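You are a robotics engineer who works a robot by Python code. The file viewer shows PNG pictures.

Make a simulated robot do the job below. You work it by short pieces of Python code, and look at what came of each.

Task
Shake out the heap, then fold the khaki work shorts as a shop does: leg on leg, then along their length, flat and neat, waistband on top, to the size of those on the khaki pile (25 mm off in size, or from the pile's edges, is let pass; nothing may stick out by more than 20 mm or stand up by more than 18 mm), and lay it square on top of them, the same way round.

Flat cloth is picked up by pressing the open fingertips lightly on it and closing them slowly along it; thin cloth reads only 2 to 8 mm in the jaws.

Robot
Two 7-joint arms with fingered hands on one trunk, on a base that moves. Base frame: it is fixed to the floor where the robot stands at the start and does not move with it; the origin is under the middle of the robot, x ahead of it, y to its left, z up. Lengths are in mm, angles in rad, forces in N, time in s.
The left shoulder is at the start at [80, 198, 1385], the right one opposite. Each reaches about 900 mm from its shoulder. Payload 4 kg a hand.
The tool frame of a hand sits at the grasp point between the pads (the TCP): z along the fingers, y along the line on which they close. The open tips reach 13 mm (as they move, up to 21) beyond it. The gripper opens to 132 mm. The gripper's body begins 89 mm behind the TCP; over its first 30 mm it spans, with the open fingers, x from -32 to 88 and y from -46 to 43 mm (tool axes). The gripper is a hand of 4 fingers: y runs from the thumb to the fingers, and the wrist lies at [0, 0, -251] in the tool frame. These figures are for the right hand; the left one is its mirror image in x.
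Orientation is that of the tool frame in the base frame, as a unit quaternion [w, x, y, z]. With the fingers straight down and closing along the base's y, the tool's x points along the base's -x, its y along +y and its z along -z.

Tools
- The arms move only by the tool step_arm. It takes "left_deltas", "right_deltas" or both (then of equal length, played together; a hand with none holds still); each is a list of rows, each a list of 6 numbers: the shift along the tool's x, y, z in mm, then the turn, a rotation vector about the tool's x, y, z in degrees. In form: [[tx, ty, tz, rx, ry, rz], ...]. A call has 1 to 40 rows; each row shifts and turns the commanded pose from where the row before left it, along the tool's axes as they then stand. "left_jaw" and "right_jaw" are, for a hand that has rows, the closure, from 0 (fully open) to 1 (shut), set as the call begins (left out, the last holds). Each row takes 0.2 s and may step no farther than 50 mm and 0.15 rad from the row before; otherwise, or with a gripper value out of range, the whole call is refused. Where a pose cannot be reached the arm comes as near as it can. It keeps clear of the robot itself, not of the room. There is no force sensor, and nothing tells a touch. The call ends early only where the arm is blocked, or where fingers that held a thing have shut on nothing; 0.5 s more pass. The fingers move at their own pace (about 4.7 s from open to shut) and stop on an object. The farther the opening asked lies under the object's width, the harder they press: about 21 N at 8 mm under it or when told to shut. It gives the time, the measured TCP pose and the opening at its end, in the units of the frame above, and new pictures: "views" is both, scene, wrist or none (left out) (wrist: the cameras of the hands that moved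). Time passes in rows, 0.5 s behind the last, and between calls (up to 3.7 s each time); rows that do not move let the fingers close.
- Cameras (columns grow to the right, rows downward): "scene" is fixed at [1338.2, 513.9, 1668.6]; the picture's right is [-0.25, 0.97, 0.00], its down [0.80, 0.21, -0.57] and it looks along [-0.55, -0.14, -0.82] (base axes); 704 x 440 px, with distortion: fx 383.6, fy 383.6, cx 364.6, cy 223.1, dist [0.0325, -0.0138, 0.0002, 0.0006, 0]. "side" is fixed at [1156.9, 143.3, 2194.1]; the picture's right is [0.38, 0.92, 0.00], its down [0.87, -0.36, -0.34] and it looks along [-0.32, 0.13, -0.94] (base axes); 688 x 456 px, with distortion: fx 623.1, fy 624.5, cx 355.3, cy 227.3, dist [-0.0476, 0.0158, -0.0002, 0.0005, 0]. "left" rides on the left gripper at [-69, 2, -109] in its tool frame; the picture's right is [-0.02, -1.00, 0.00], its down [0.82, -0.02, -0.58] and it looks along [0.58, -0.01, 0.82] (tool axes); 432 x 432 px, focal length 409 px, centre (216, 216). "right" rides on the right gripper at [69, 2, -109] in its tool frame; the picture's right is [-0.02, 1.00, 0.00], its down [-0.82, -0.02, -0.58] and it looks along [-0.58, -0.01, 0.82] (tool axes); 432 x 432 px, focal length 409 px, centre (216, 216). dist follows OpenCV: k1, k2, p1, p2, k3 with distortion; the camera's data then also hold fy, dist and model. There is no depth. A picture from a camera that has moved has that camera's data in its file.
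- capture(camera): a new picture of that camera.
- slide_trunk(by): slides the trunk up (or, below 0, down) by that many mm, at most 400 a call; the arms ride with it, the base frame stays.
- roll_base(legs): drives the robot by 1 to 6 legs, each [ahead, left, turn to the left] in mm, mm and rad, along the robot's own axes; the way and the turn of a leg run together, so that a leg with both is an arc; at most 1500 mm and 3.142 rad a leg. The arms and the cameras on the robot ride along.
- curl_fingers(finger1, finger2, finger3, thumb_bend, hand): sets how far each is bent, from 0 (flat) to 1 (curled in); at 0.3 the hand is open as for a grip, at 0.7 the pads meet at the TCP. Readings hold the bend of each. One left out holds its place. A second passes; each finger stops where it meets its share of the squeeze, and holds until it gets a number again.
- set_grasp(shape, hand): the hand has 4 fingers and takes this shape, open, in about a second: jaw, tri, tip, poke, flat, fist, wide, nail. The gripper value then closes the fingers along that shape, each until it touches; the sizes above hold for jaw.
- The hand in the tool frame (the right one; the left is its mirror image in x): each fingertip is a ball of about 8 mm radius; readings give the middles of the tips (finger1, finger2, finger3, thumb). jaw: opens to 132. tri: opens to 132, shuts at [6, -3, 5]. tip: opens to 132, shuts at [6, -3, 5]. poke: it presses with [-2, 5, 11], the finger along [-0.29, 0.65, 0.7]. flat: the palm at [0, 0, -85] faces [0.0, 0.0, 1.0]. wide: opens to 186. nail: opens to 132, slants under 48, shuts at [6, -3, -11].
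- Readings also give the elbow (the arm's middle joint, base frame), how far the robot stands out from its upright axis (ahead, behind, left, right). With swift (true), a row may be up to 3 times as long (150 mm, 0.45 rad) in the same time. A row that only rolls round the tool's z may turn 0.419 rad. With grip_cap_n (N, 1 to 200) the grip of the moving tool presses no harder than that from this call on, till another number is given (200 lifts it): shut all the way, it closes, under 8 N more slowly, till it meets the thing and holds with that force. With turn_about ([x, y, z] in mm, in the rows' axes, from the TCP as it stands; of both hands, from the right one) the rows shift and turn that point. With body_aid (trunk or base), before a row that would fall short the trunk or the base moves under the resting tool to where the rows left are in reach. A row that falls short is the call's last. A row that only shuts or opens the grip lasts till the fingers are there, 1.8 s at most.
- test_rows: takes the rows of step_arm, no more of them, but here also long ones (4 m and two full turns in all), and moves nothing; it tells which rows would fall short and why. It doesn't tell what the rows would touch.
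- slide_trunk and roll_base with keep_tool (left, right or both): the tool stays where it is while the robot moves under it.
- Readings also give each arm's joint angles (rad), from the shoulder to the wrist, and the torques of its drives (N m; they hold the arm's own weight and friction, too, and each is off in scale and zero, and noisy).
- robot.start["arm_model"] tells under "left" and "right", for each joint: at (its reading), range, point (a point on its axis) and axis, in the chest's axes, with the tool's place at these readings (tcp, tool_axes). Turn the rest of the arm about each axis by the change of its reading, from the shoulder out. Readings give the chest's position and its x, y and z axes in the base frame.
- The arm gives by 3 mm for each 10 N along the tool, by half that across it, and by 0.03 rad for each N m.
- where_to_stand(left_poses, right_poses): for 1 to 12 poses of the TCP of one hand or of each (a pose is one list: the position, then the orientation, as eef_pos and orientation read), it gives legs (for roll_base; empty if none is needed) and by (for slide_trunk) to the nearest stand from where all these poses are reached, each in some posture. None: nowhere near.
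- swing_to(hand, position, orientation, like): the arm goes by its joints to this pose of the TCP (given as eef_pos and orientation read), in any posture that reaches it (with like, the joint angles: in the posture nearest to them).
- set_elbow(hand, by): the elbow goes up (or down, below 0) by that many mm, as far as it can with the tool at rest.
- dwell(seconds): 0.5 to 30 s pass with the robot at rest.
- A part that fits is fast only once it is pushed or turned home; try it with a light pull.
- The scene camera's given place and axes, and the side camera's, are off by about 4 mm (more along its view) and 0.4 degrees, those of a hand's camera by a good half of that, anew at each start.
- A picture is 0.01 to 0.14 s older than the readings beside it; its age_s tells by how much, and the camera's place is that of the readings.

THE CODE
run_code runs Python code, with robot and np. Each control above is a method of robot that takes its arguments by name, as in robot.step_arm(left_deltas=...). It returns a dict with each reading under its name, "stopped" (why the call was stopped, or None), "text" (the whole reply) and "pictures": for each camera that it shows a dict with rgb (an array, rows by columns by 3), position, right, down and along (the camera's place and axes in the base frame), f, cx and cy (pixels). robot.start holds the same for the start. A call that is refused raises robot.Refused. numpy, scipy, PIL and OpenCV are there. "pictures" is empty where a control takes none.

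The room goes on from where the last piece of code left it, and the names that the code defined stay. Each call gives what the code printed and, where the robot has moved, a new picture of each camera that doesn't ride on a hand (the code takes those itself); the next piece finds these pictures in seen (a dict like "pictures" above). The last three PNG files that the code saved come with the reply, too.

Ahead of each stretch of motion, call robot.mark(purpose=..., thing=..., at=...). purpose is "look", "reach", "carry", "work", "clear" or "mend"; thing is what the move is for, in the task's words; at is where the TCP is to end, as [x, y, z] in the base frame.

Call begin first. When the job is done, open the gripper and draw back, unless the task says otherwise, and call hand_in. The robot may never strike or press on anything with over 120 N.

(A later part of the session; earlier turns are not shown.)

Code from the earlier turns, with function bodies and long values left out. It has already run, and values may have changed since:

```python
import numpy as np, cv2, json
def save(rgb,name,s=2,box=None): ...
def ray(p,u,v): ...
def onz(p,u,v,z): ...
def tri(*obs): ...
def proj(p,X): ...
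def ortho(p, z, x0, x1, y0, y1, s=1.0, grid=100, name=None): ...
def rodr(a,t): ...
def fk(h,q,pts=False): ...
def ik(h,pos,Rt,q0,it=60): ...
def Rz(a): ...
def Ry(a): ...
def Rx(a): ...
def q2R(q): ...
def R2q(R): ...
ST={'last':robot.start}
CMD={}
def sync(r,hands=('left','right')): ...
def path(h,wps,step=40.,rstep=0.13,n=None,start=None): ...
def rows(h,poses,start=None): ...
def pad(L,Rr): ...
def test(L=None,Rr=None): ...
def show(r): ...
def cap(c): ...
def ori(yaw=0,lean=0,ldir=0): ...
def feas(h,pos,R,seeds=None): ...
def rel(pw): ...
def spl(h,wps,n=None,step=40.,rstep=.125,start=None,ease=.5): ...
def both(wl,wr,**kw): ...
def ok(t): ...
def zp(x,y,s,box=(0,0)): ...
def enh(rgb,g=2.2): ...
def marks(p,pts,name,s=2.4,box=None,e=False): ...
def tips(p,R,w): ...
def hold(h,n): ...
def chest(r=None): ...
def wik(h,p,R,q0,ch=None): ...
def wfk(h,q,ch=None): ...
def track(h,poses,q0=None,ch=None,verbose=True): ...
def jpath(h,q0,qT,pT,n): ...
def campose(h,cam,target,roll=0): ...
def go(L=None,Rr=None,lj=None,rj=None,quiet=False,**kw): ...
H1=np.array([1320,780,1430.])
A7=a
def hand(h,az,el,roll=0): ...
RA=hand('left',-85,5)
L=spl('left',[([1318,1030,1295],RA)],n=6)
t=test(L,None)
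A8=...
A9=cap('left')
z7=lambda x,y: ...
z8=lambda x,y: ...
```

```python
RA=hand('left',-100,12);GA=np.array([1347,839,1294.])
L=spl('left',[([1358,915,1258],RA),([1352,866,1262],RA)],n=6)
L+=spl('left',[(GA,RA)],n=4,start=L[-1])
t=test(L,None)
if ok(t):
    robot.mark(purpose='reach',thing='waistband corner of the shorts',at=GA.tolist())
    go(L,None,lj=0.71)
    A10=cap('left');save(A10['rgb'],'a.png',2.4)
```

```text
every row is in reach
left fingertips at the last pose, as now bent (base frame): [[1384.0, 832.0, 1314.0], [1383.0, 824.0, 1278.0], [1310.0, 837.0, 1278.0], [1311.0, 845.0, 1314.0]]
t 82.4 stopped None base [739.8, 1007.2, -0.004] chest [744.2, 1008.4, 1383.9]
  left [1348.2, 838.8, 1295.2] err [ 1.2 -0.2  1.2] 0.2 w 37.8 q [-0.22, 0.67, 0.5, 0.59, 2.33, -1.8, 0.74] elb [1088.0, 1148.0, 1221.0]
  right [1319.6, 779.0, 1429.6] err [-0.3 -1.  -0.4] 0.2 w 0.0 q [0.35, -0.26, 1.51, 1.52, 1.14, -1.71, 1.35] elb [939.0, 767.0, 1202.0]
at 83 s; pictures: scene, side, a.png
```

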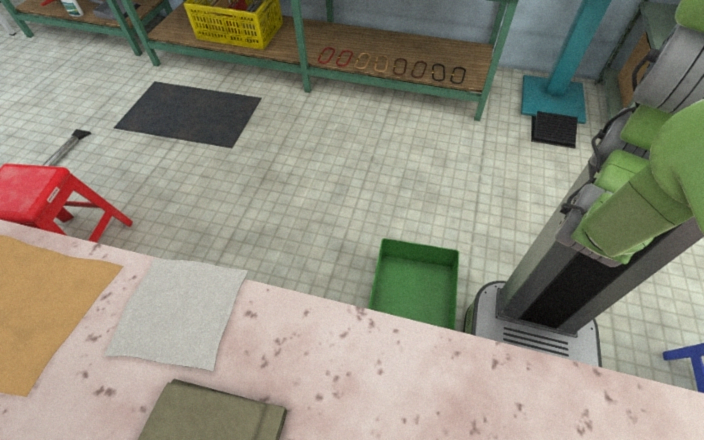

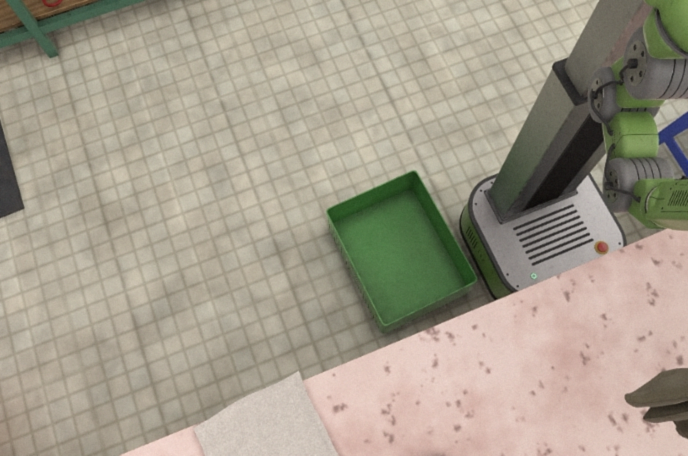

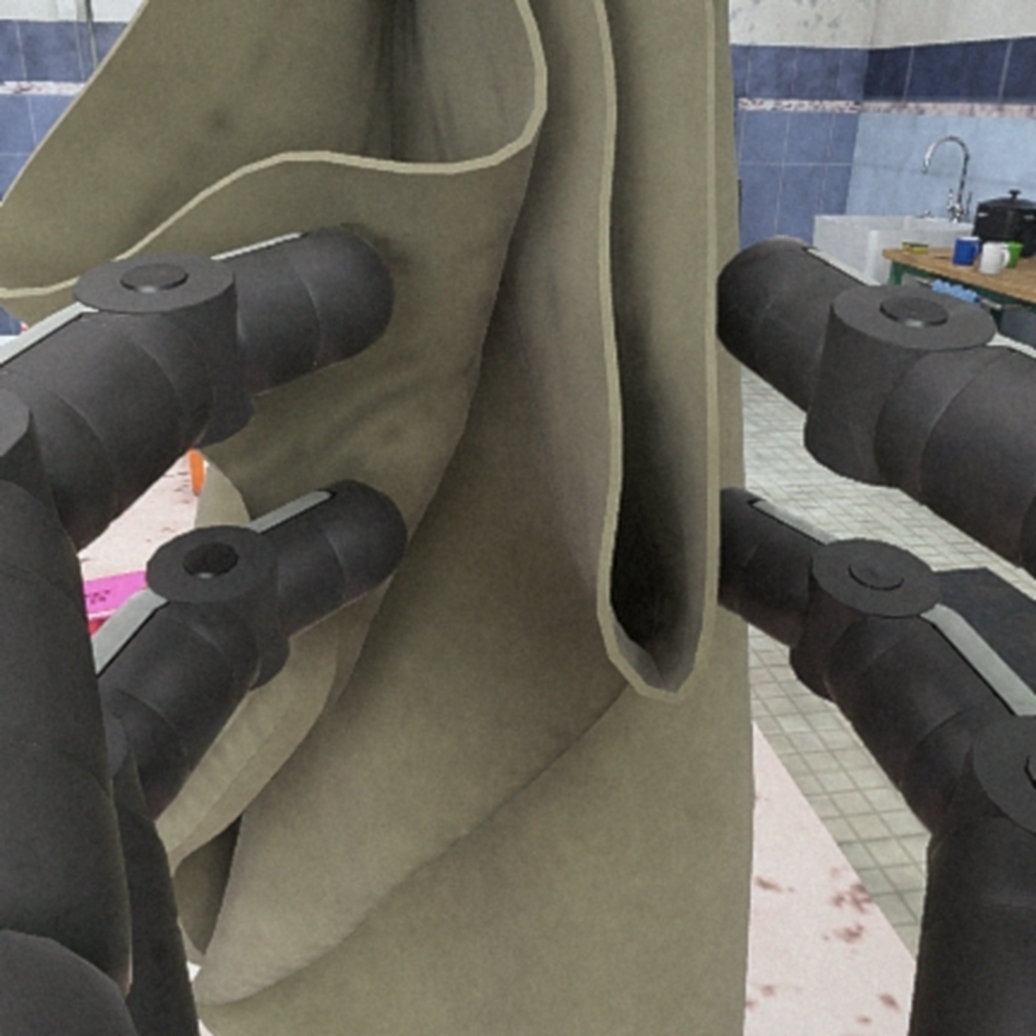

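```python
A11=cap('left');save(A11['rgb'],'a.png',2.4)
p,R=CMD['left']
X=tri((A8,*zp(444,233,2.4)),(A10,*zp(665,695,2.4)));print(X,(R.T@(X[0]-p)).round())
for z in (1283,1287): X=onz(A10,*zp(665,695,2.4),z);print(X.round(),(R.T@(X-p)).round())
print(ST['last']['left_fingertips'])
```

```text
(array([1348.4,  892.5, 1293. ]), [2.6, 2.6]) [-10.  -8. -52.]
[1340.  874. 1283.] [  4. -13. -35.]
[1342.  880. 1287.] [ -1. -12. -40.]
[[-17.6, 26.3, 5.6], [17.5, 27.6, 4.4], [18.2, -27.9, 5.0], [-18.4, -27.7, 4.9]]
at 84 s; pictures: a.png
```

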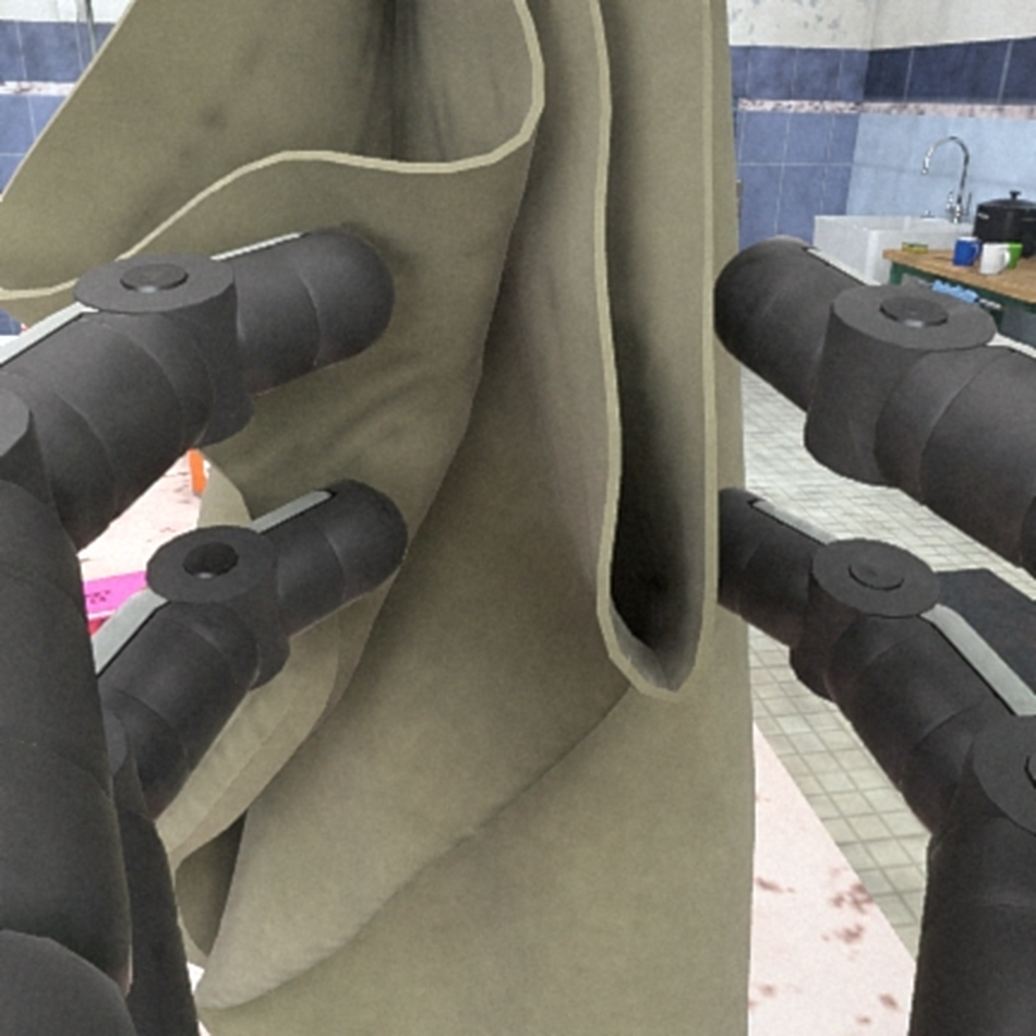

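```python
p,R=CMD['left'];GA2=p+R@np.array([0,-11,-5.])
robot.mark(purpose='reach',thing='waistband corner of the shorts',at=GA2.tolist())
r=go(path('left',[(GA2,None,2)])+[(GA2,R)]*5,None,lj=1.0);print(r['left_fingertips'])
A11=cap('left');save(A11['rgb'],'a.png',2.4)
```

```text
t 85.4 stopped None base [739.8, 1007.2, -0.004] chest [744.4, 1008.5, 1383.9]
  left [1338.1, 845.7, 1293.9] err [ 1.1 -0.   0.9] 0.2 w 0.0 q [-0.21, 0.6, 0.55, 0.65, 2.33, -1.8, 0.77] elb [1078.0, 1152.0, 1210.0]
  right [1319.9, 779.2, 1429.5] err [ 0.  -0.8 -0.5] 0.2 w 0.0 q [0.35, -0.26, 1.51, 1.52, 1.14, -1.71, 1.35] elb [939.0, 767.0, 1202.0]
[[-18.7, 8.6, 7.7], [17.4, 9.8, 7.4], [17.1, -7.7, 7.0], [-18.0, -7.7, 7.0]]
at 86 s; pictures: scene, side, a.png
```

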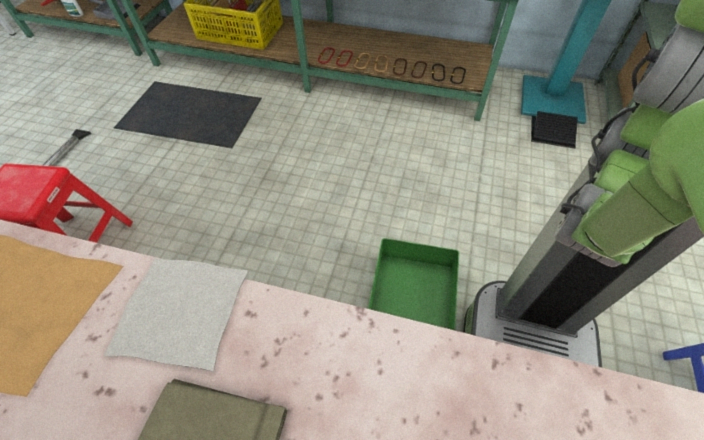

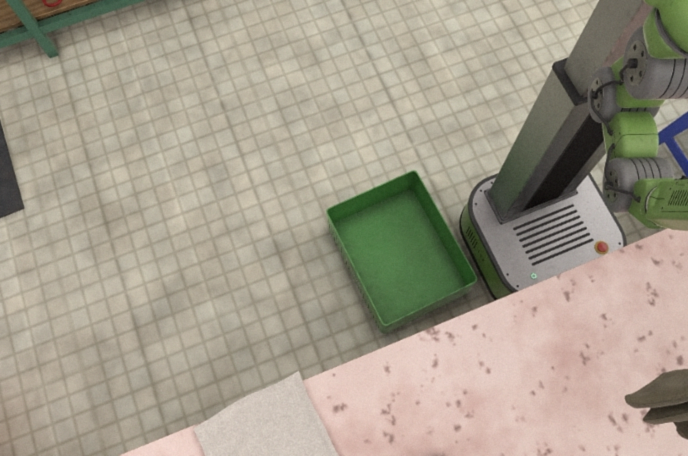

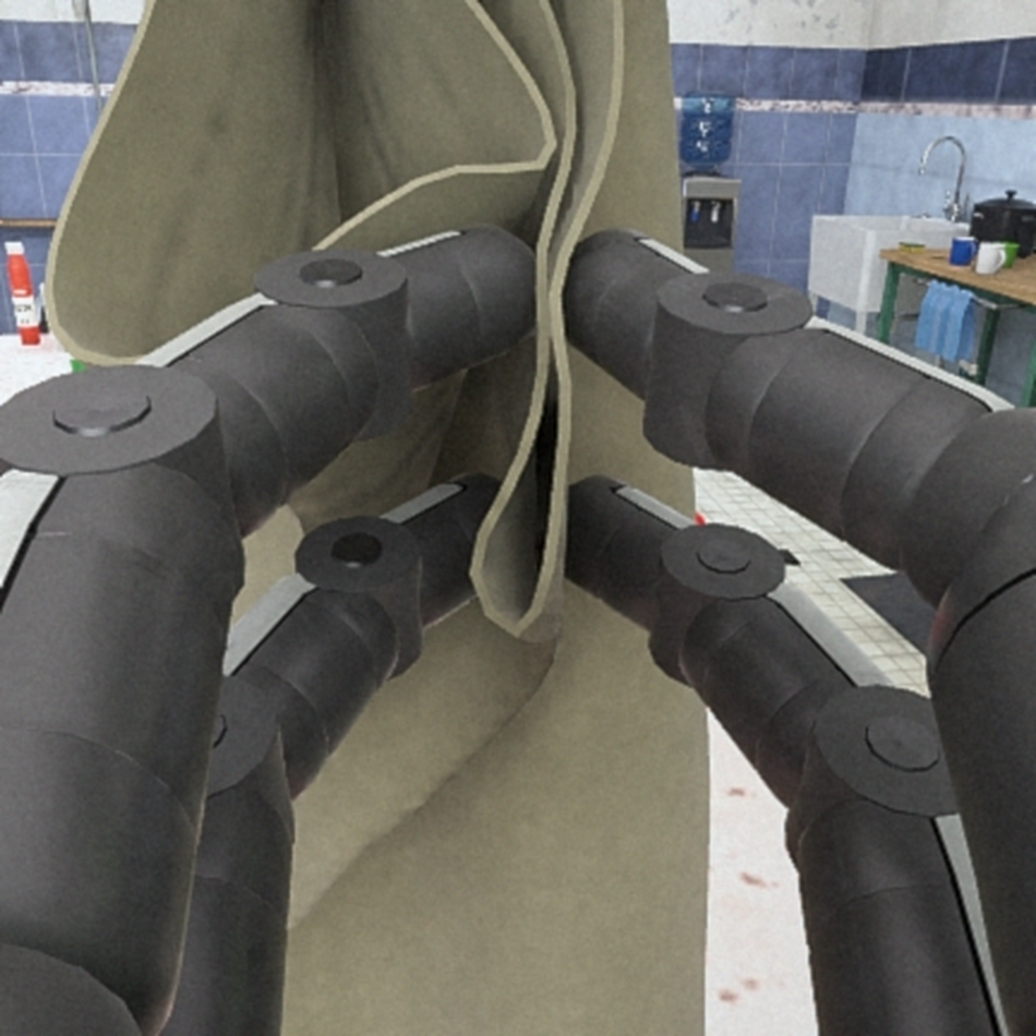

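```python
RL2=hand('left',-60,-30);PL2=np.array([1400,955,1410.])
L,Rr=both([([1365,905,1350],hand('left',-85,-8)),(PL2,RL2)],[([1335,830,1395],hand('right',30,-12))],step=25)
print(len(L),[int(np.linalg.norm(a[0]-b[0])) for a,b in zip(L,Rr)])
print(track('left',L,verbose=False)[-1],track('right',Rr,verbose=False)[-1])
t=test(L,Rr)
if ok(t):
    robot.mark(purpose='work',thing='shorts: draw out the first waistband corner',at=PL2.tolist())
    r=go(L,Rr);print(r['left_fingertips'])
    A12=cap('left');B12=cap('right');save(A12['rgb'],'a.png',2);save(B12['rgb'],'b.png',2)
```

```text
10 [145, 138, 133, 129, 127, 128, 131, 135, 138, 141]
(array([-0.12778346,  0.64442077,  1.09051465,  0.76951886,  1.44354371,
       -2.03596479,  1.75709603]), np.float64(0.007355998780722984)) (array([ 0.32792714, -0.27349306,  1.54747092,  1.31578399,  1.35669239,
       -1.69006678,  1.67013775]), np.float64(0.06742685720236496))
every row is in reach
left fingertips at the last pose, as now bent (base frame): [[1415.0, 947.0, 1423.0], [1406.0, 962.0, 1392.0], [1392.0, 954.0, 1392.0], [1403.0, 940.0, 1424.0]]
right fingertips at the last pose, as now bent (base frame): [[1349.0, 826.0, 1411.0], [1344.0, 819.0, 1376.0], [1334.0, 834.0, 1376.0], [1342.0, 838.0, 1414.0]]
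t 88.5 stopped None base [739.8, 1007.2, -0.004] chest [744.4, 1008.7, 1384.1]
  left [1401.2, 954.5, 1410.4] err [ 1.2 -0.5  0.4] 0.3 w 0.0 q [-0.13, 0.65, 1.09, 0.76, 1.44, -2.04, 1.76] elb [1079.0, 1172.0, 1315.0]
  right [1335.5, 830.2, 1395.2] err [0.5 0.2 0.2] 0.2 w 0.0 q [0.33, -0.22, 1.47, 1.38, 1.37, -1.72, 1.7] elb [946.0, 768.0, 1201.0]
[[-18.5, 8.2, 6.9], [18.3, 8.5, 6.6], [17.6, -7.2, 5.9], [-18.3, -6.0, 5.4]]
at 89 s; pictures: scene, side, a.png, b.png
```

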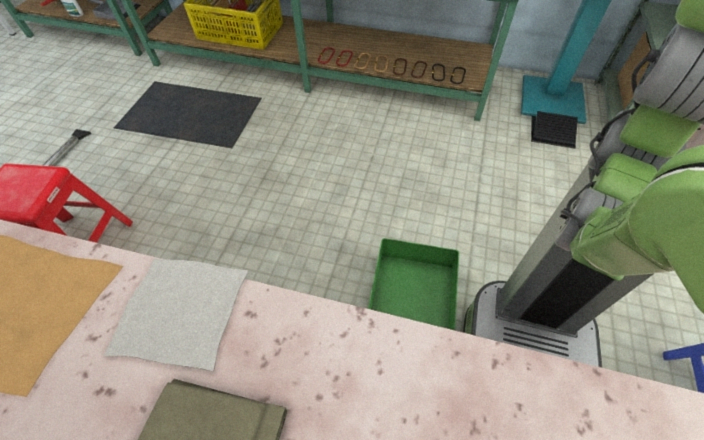

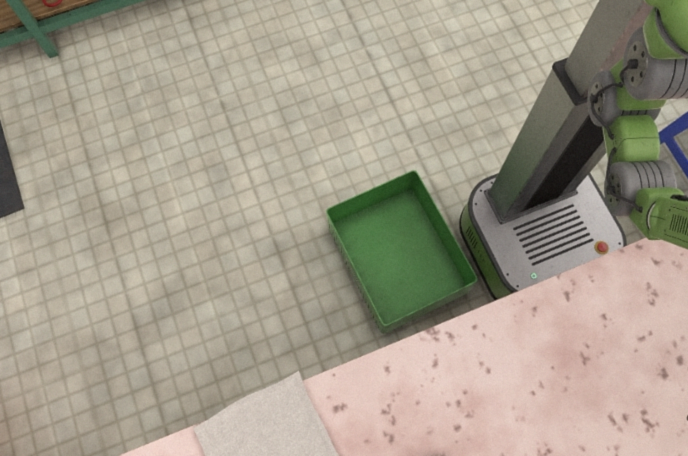

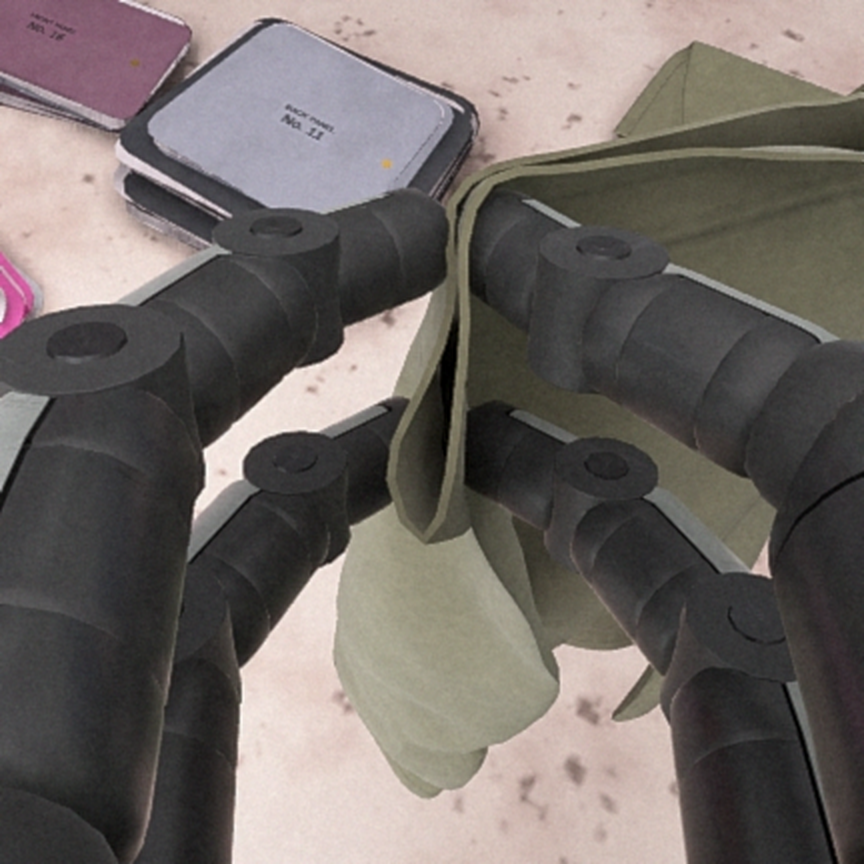

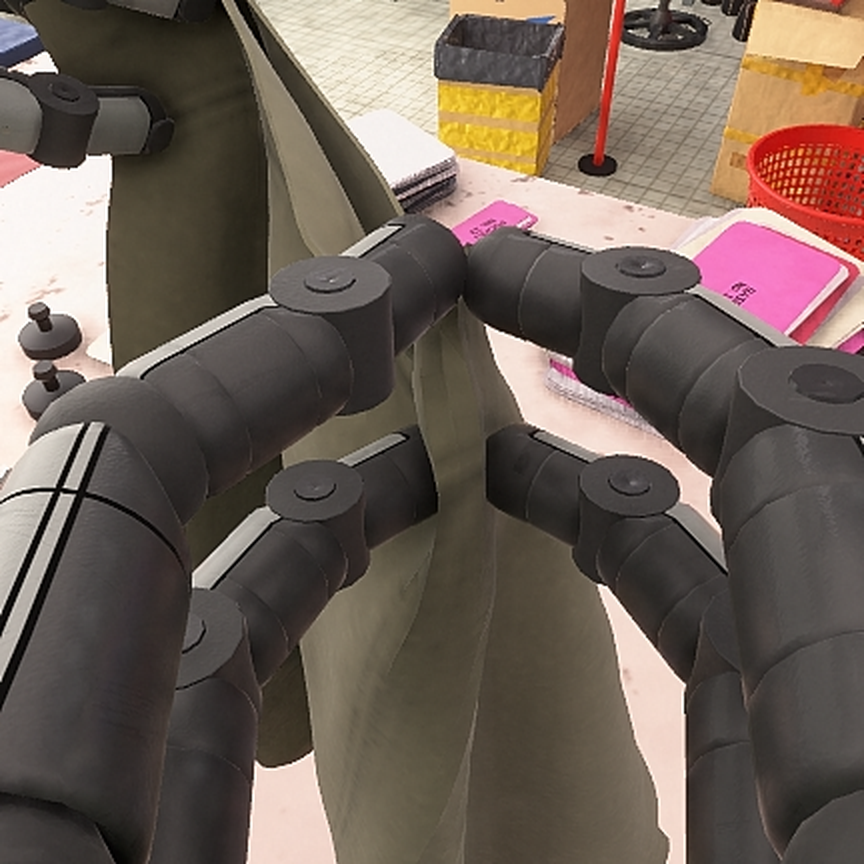

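```python
Rr=hold('right',5)+spl('right',[([1275,790,1365],hand('right',32,-8)),([1200,745,1230],hand('right',42,3))],step=35)
tr=track('right',Rr,verbose=False);print([int(np.linalg.norm(wfk('right',q)[2][5]-wfk('right',q)[2][1])) for q,e in tr],tr[-1])
t=test(None,Rr)
if ok(t):
    robot.mark(purpose='reach',thing='second waistband corner of the shorts',at=[1200,745,1230])
    r=go(None,Rr,rj=0.3)
    A13=cap('left');B13=cap('right');save(A13['rgb'],'a.png',2);save(B13['rgb'],'b.png',2.4)
```

```text
[322, 322, 322, 322, 322, 308, 295, 285, 284, 293, 307, 325, 344] (array([ 0.88193958, -0.60783555,  1.0810567 ,  1.56319822,  2.26760087,
       -1.93615357,  1.09367057]), np.float64(0.01383227457849858))
every row is in reach
right fingertips at the last pose, as now bent (base frame): [[1212.0, 740.0, 1248.0], [1215.0, 739.0, 1212.0], [1203.0, 752.0, 1211.0], [1202.0, 751.0, 1250.0]]
t 97.9 stopped None base [739.8, 1007.2, -0.004] chest [743.7, 1008.8, 1384.1]
  left [1400.7, 955.7, 1410.1] err [0.7 0.7 0.1] 0.2 w 0.0 q [-0.13, 0.65, 1.09, 0.76, 1.44, -2.04, 1.76] elb [1079.0, 1173.0, 1315.0]
  right [1200.8, 744.8, 1229.5] err [ 0.8 -0.2 -0.5] 0.3 w 88.5 q [0.88, -0.61, 1.08, 1.56, 2.27, -1.93, 1.09] elb [828.0, 802.0, 1114.0]
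at 99 s; pictures: scene, side, a.png, b.png
```

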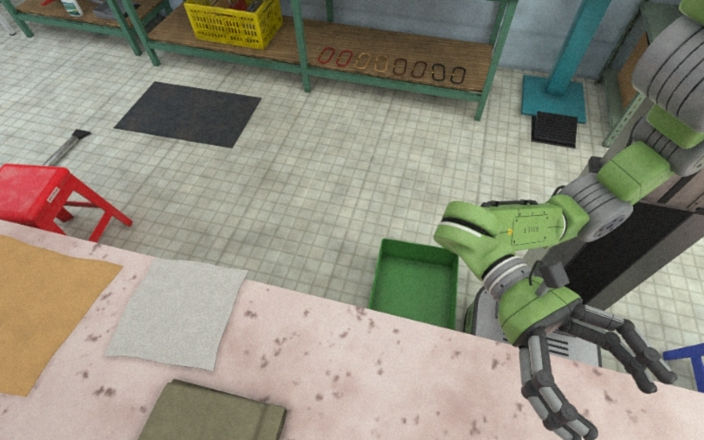

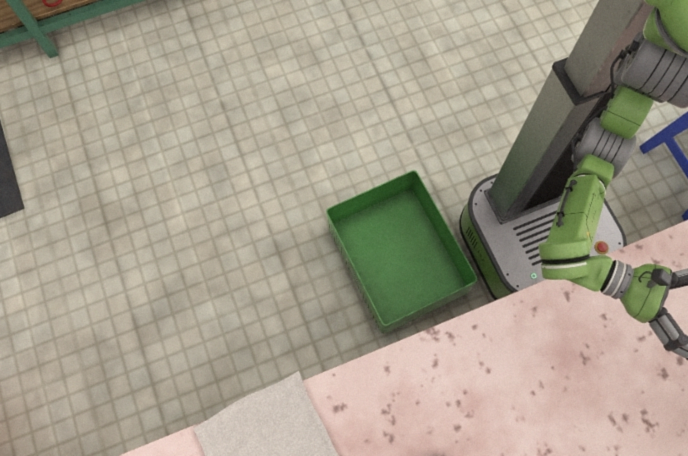

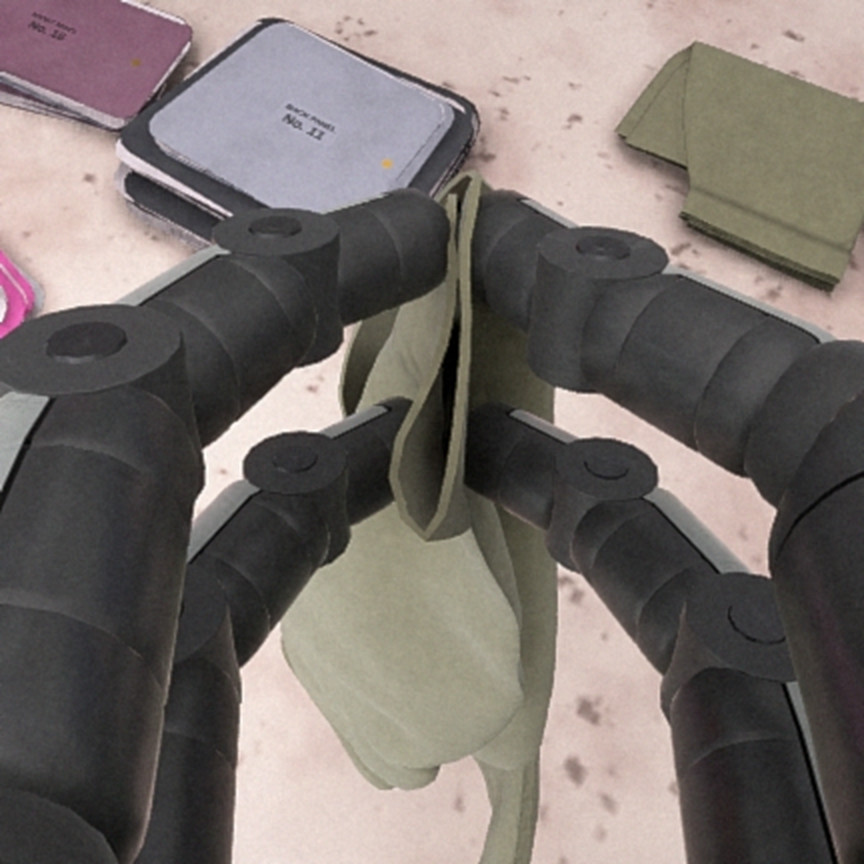

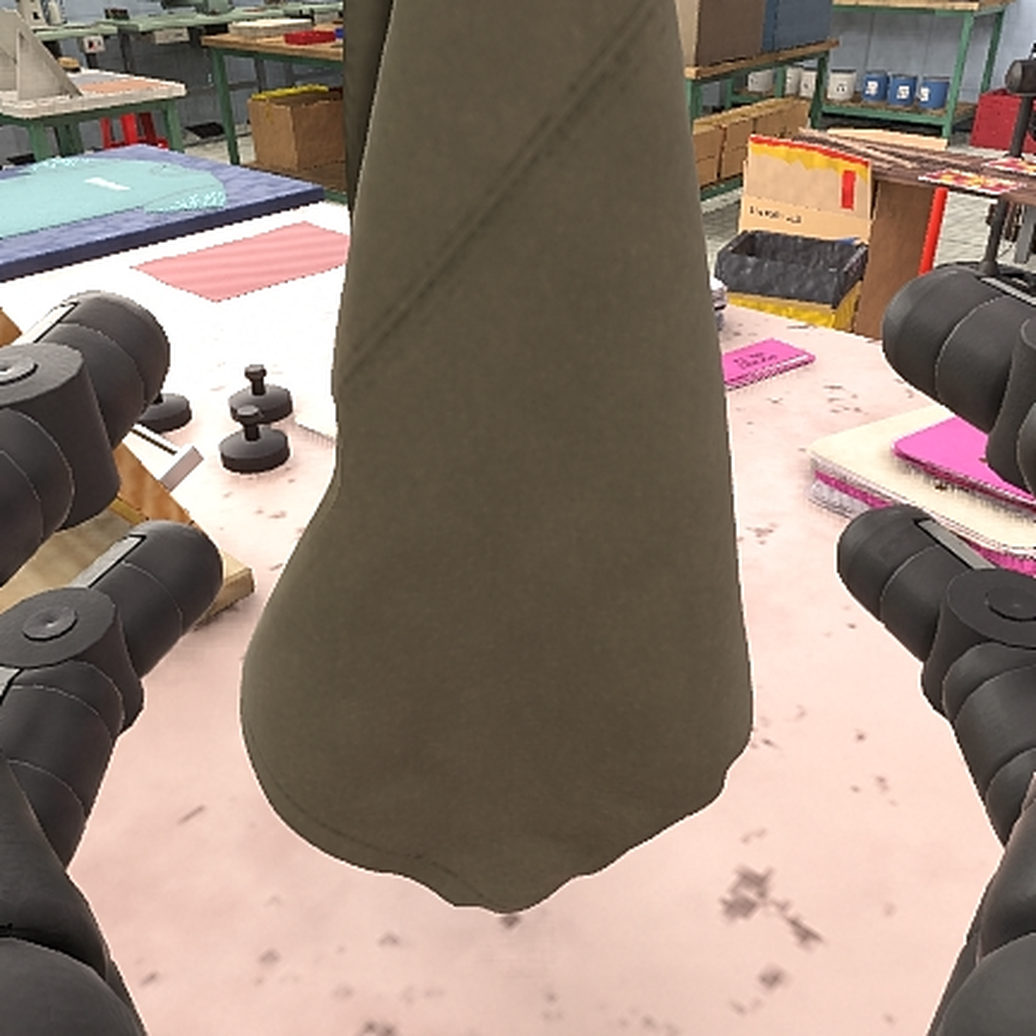

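```python
A13=cap('left');B13=cap('right');save(A13['rgb'],'a.png',2);save(B13['rgb'],'b.png',2)
ortho(A13,780,1150,1700,-50,450,1.6,grid=50,name='c.png')
for P3,R3 in (([1400,990,1400],hand('left',-35,-62,0)),):
  for roll in (60,100,140,170):
    L=spl('left',[(P3,R3@Rz(roll*.5)),(P3,R3@Rz(roll))])
    tr=track('left',L,verbose=False);print(roll,tr[-1][0].round(2),round(max(e for q,e in tr),1),(-L[-1][1][:,0]).round(2))
```

```text
60 [-0.3   1.07  0.91  0.5   1.3  -2.69  1.45] 0.1 [-0.14 -0.96  0.23]
100 [-0.3   1.09  0.8   0.64  1.43 -2.83  0.89] 0.1 [-0.69 -0.72 -0.08]
140 [-0.3   1.09  0.79  0.65  1.44 -2.84  0.2 ] 0.5 [-0.92 -0.14 -0.36]
170 [-0.3   1.09  0.79  0.65  1.44 -2.84 -0.32] 0.5 [-0.81  0.36 -0.46]
at 103 s; pictures: a.png, b.png, c.png
```

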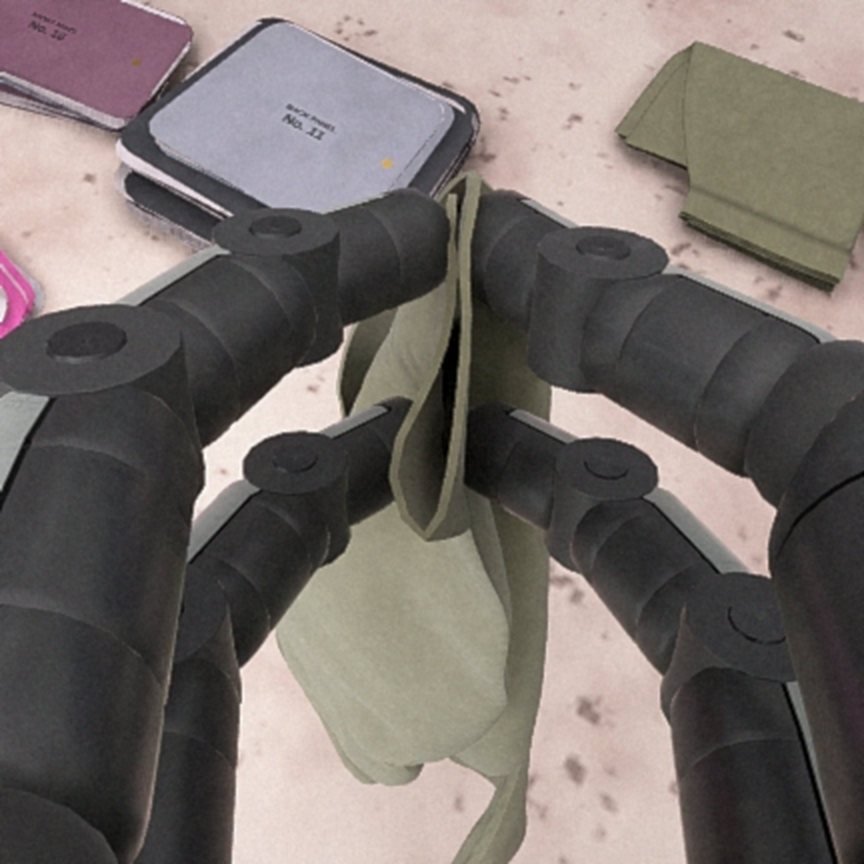

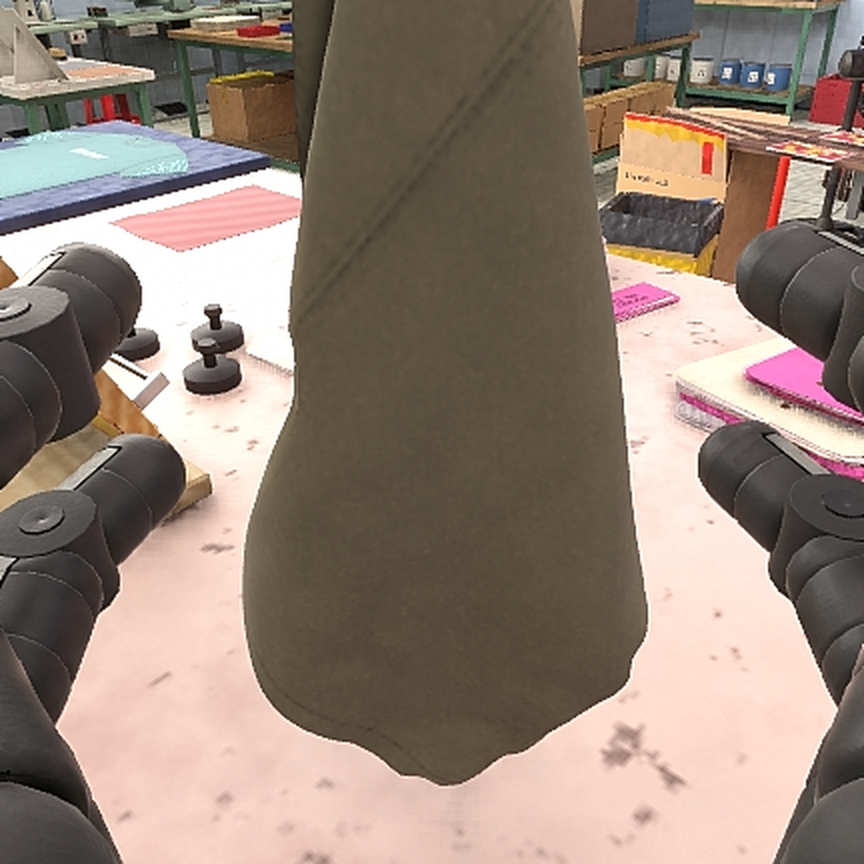

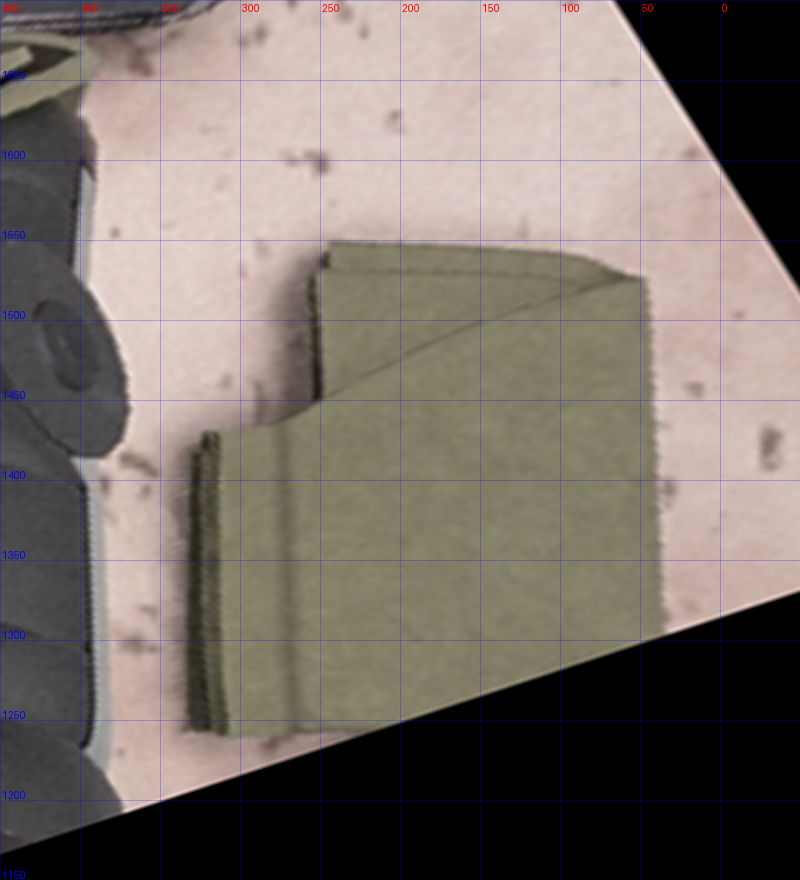

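```python
P3=np.array([1400,975,1420.]);R3=hand('left',-35,-54,0)
L=spl('left',[(P3,R3@Rz(65)),(P3,R3@Rz(130))],ease=1.0)
tr=track('left',L,verbose=False);print(len(L),tr[-1][0].round(2),round(max(e for q,e in tr),1))
t=test(L,None)
if ok(t):
    robot.mark(purpose='work',thing='shorts: turn the second corner toward the right hand',at=P3.tolist())
    r=go(L,None);robot.dwell(seconds=3)
    A14=cap('left');B14=cap('right');save(A14['rgb'],'a.png',2);save(B14['rgb'],'b.png',2.4)
```

```text
22 [-0.31  1.05  0.73  0.87  1.4  -2.76  0.35] 0.4
every row is in reach
left fingertips at the last pose, as now bent (base frame): [[1389.0, 961.0, 1412.0], [1420.0, 972.0, 1426.0], [1418.0, 986.0, 1420.0], [1386.0, 973.0, 1406.0]]
t 112.4 stopped None base [739.8, 1007.2, -0.004] chest [743.9, 1008.4, 1385.7]
  left [1400.0, 975.9, 1420.8] err [0.  0.9 0.8] 0.3 w 0.0 q [-0.31, 1.0, 0.9, 0.7, 1.28, -2.63, 0.22] elb [1096.0, 1119.0, 1383.0]
  right [1200.9, 744.5, 1229.5] err [ 0.9 -0.5 -0.5] 0.3 w 88.5 q [0.88, -0.6, 1.07, 1.56, 2.27, -1.94, 1.08] elb [828.0, 802.0, 1114.0]
at 116 s; pictures: scene, side, a.png, b.png
```

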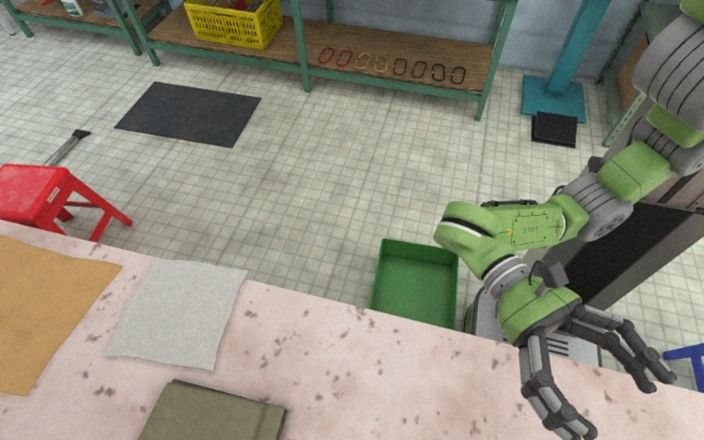

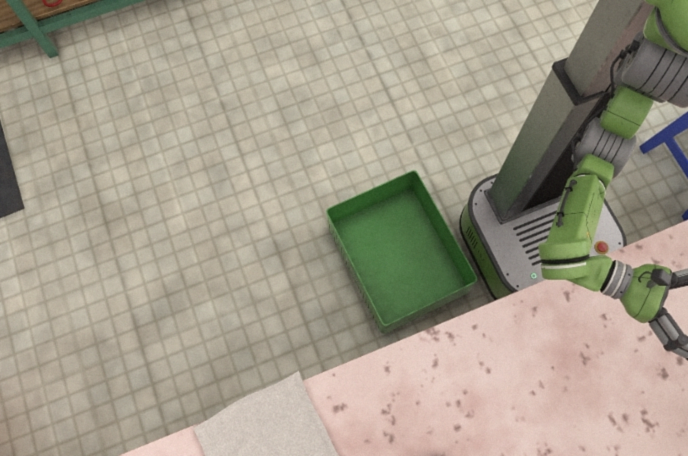

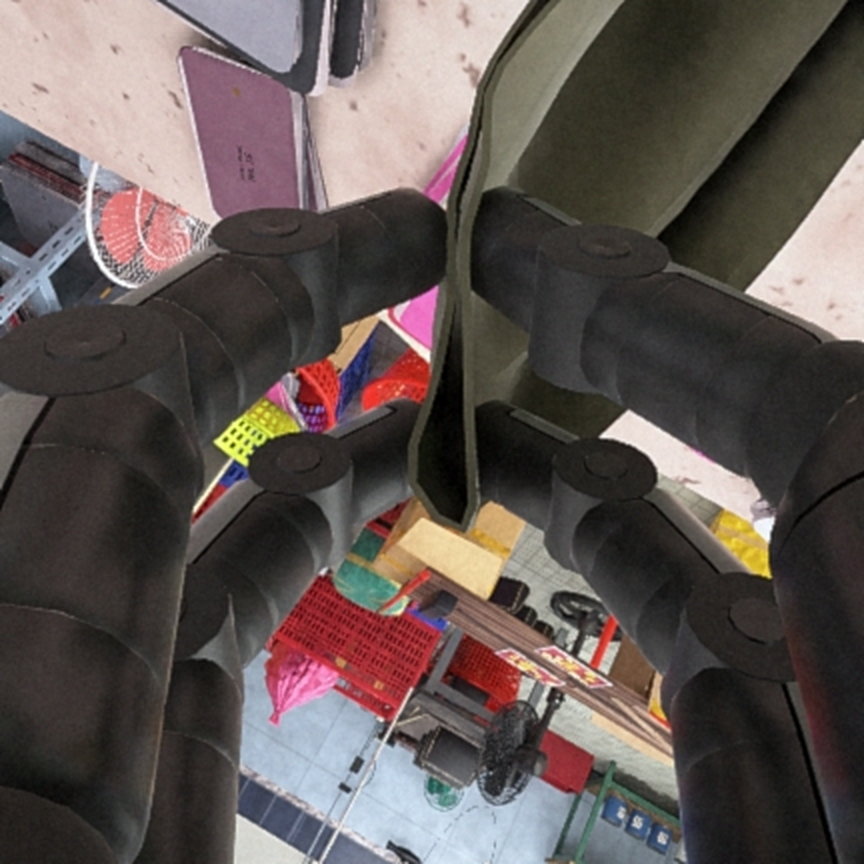

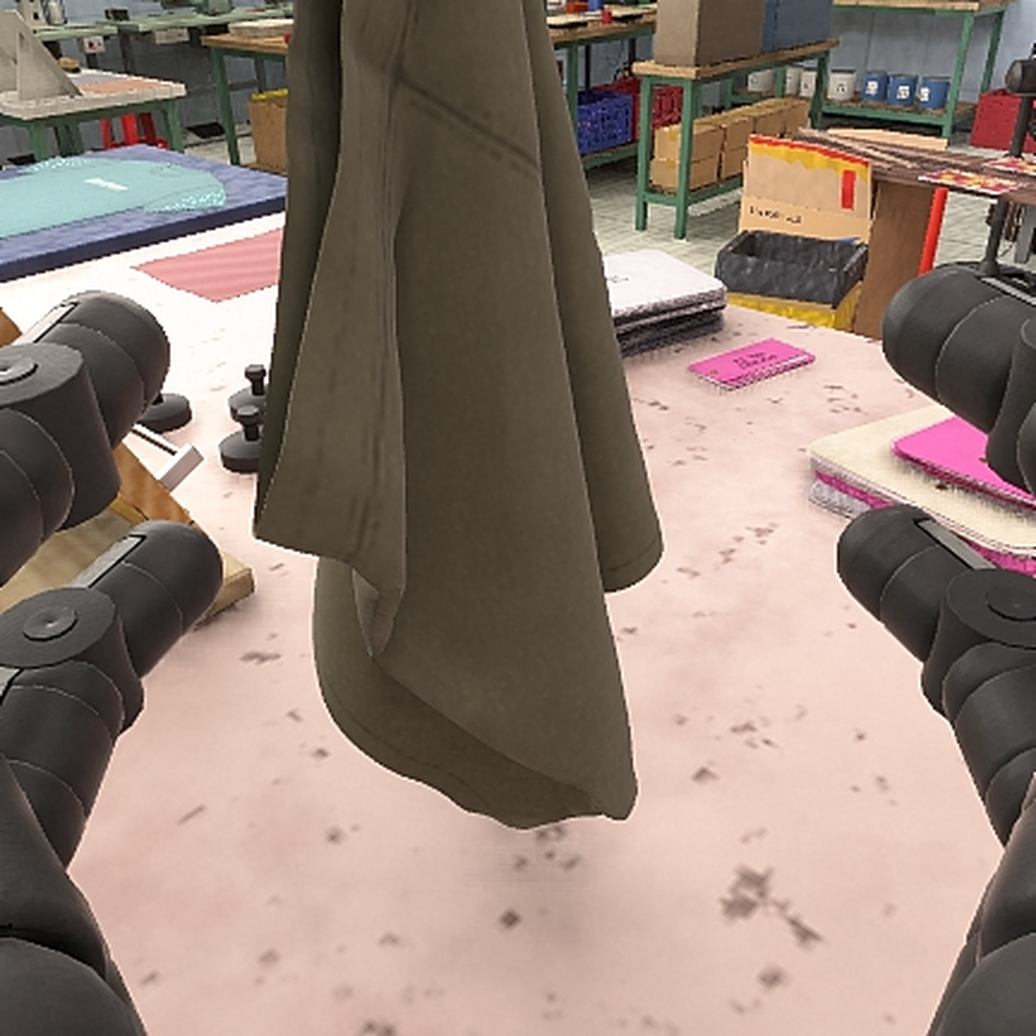

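```python
B14b=cap('right');print(np.abs(B14b['rgb'].astype(int)-B14['rgb']).mean())
L=spl('left',[(P3,R3@Rz(70))],ease=1.0)
robot.mark(purpose='work',thing='shorts: turn the second corner toward the right hand',at=P3.tolist())
r=go(L,None);robot.dwell(seconds=3)
B15=cap('right');save(np.hstack([B14b['rgb'][:,60:330],B15['rgb'][:,60:330]]),'b.png',2.6)
```

```text
19.10115883630544
t 123.2 stopped None base [739.8, 1007.2, -0.004] chest [743.7, 1008.4, 1384.1]
  left [1400.3, 976.0, 1421.2] err [0.3 1.  1.2] 0.2 w 0.0 q [-0.3, 0.97, 1.08, 0.47, 1.14, -2.46, 1.12] elb [1079.0, 1125.0, 1398.0]
  right [1200.8, 744.5, 1229.5] err [ 0.8 -0.5 -0.5] 0.3 w 88.5 q [0.88, -0.6, 1.08, 1.56, 2.27, -1.93, 1.09] elb [828.0, 802.0, 1113.0]
at 127 s; pictures: scene, side, b.png
```

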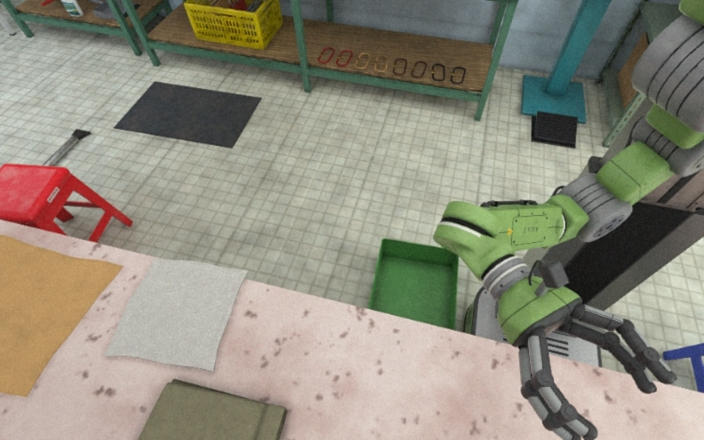

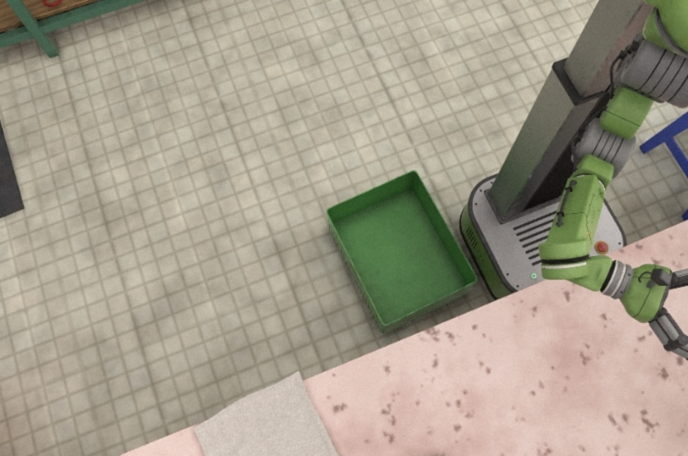

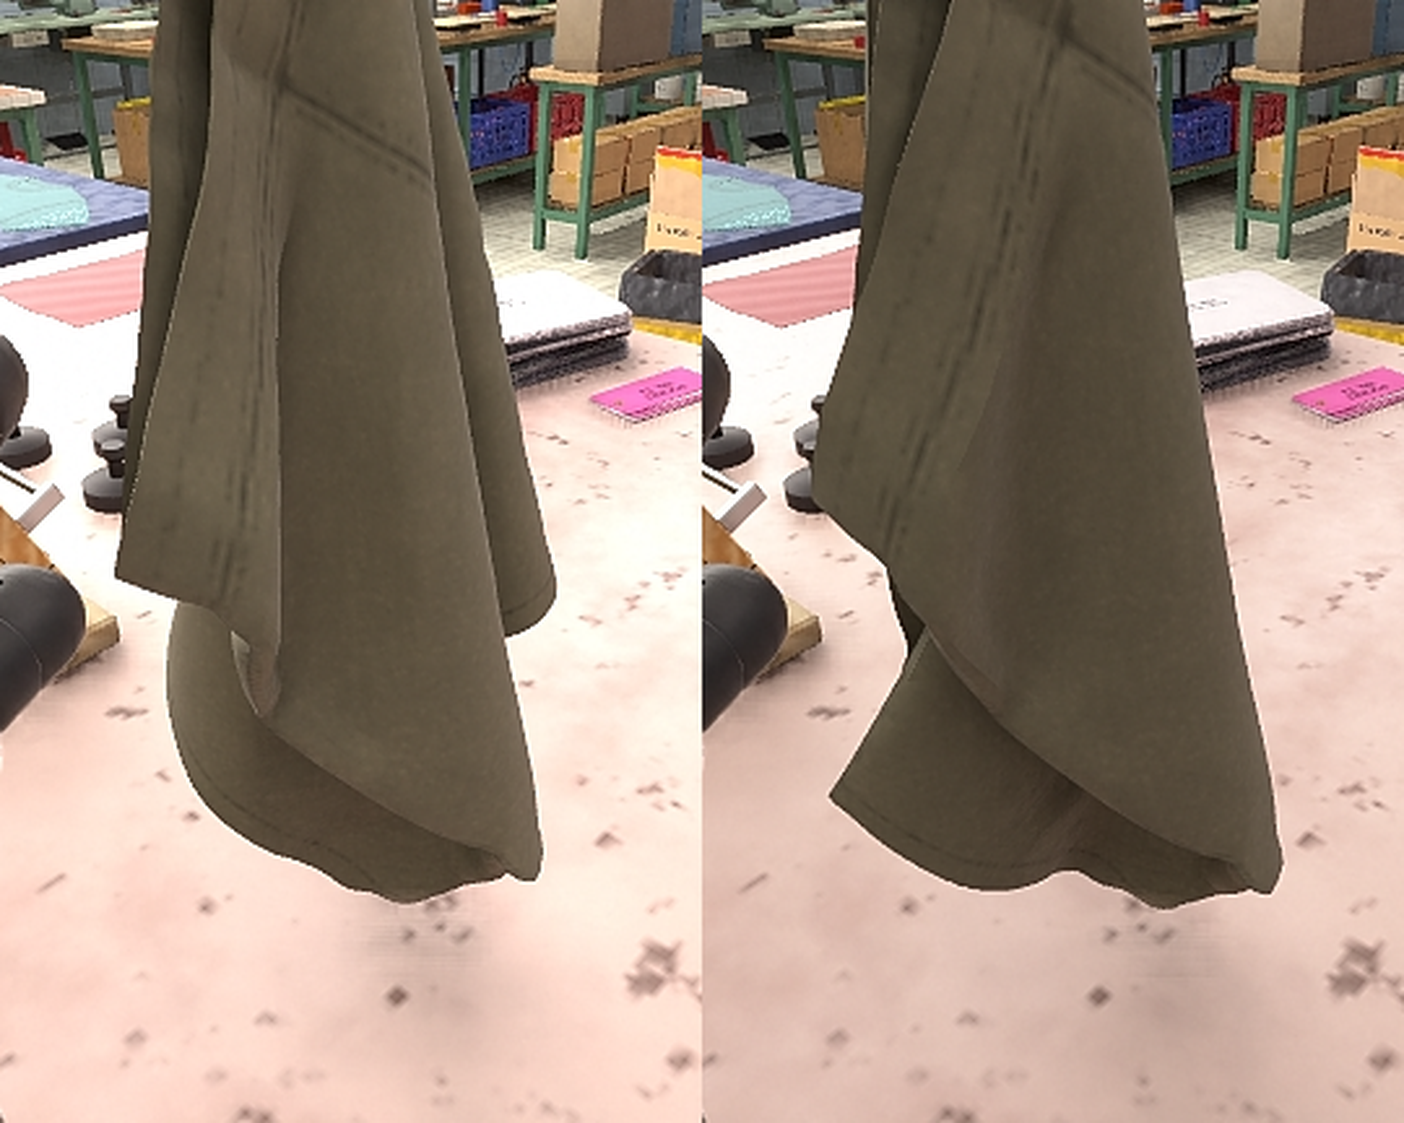

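```python
ims=[]
for i in range(5):
    b=cap('right');ims.append(b['rgb'][:400,80:300]);robot.dwell(seconds=0.5)
save(np.hstack(ims),'a.png',1.6);B15=b
A15=cap('left');save(A15['rgb'],'b.png',2)
```

```text
at 134 s; pictures: scene, side, a.png, b.png
```

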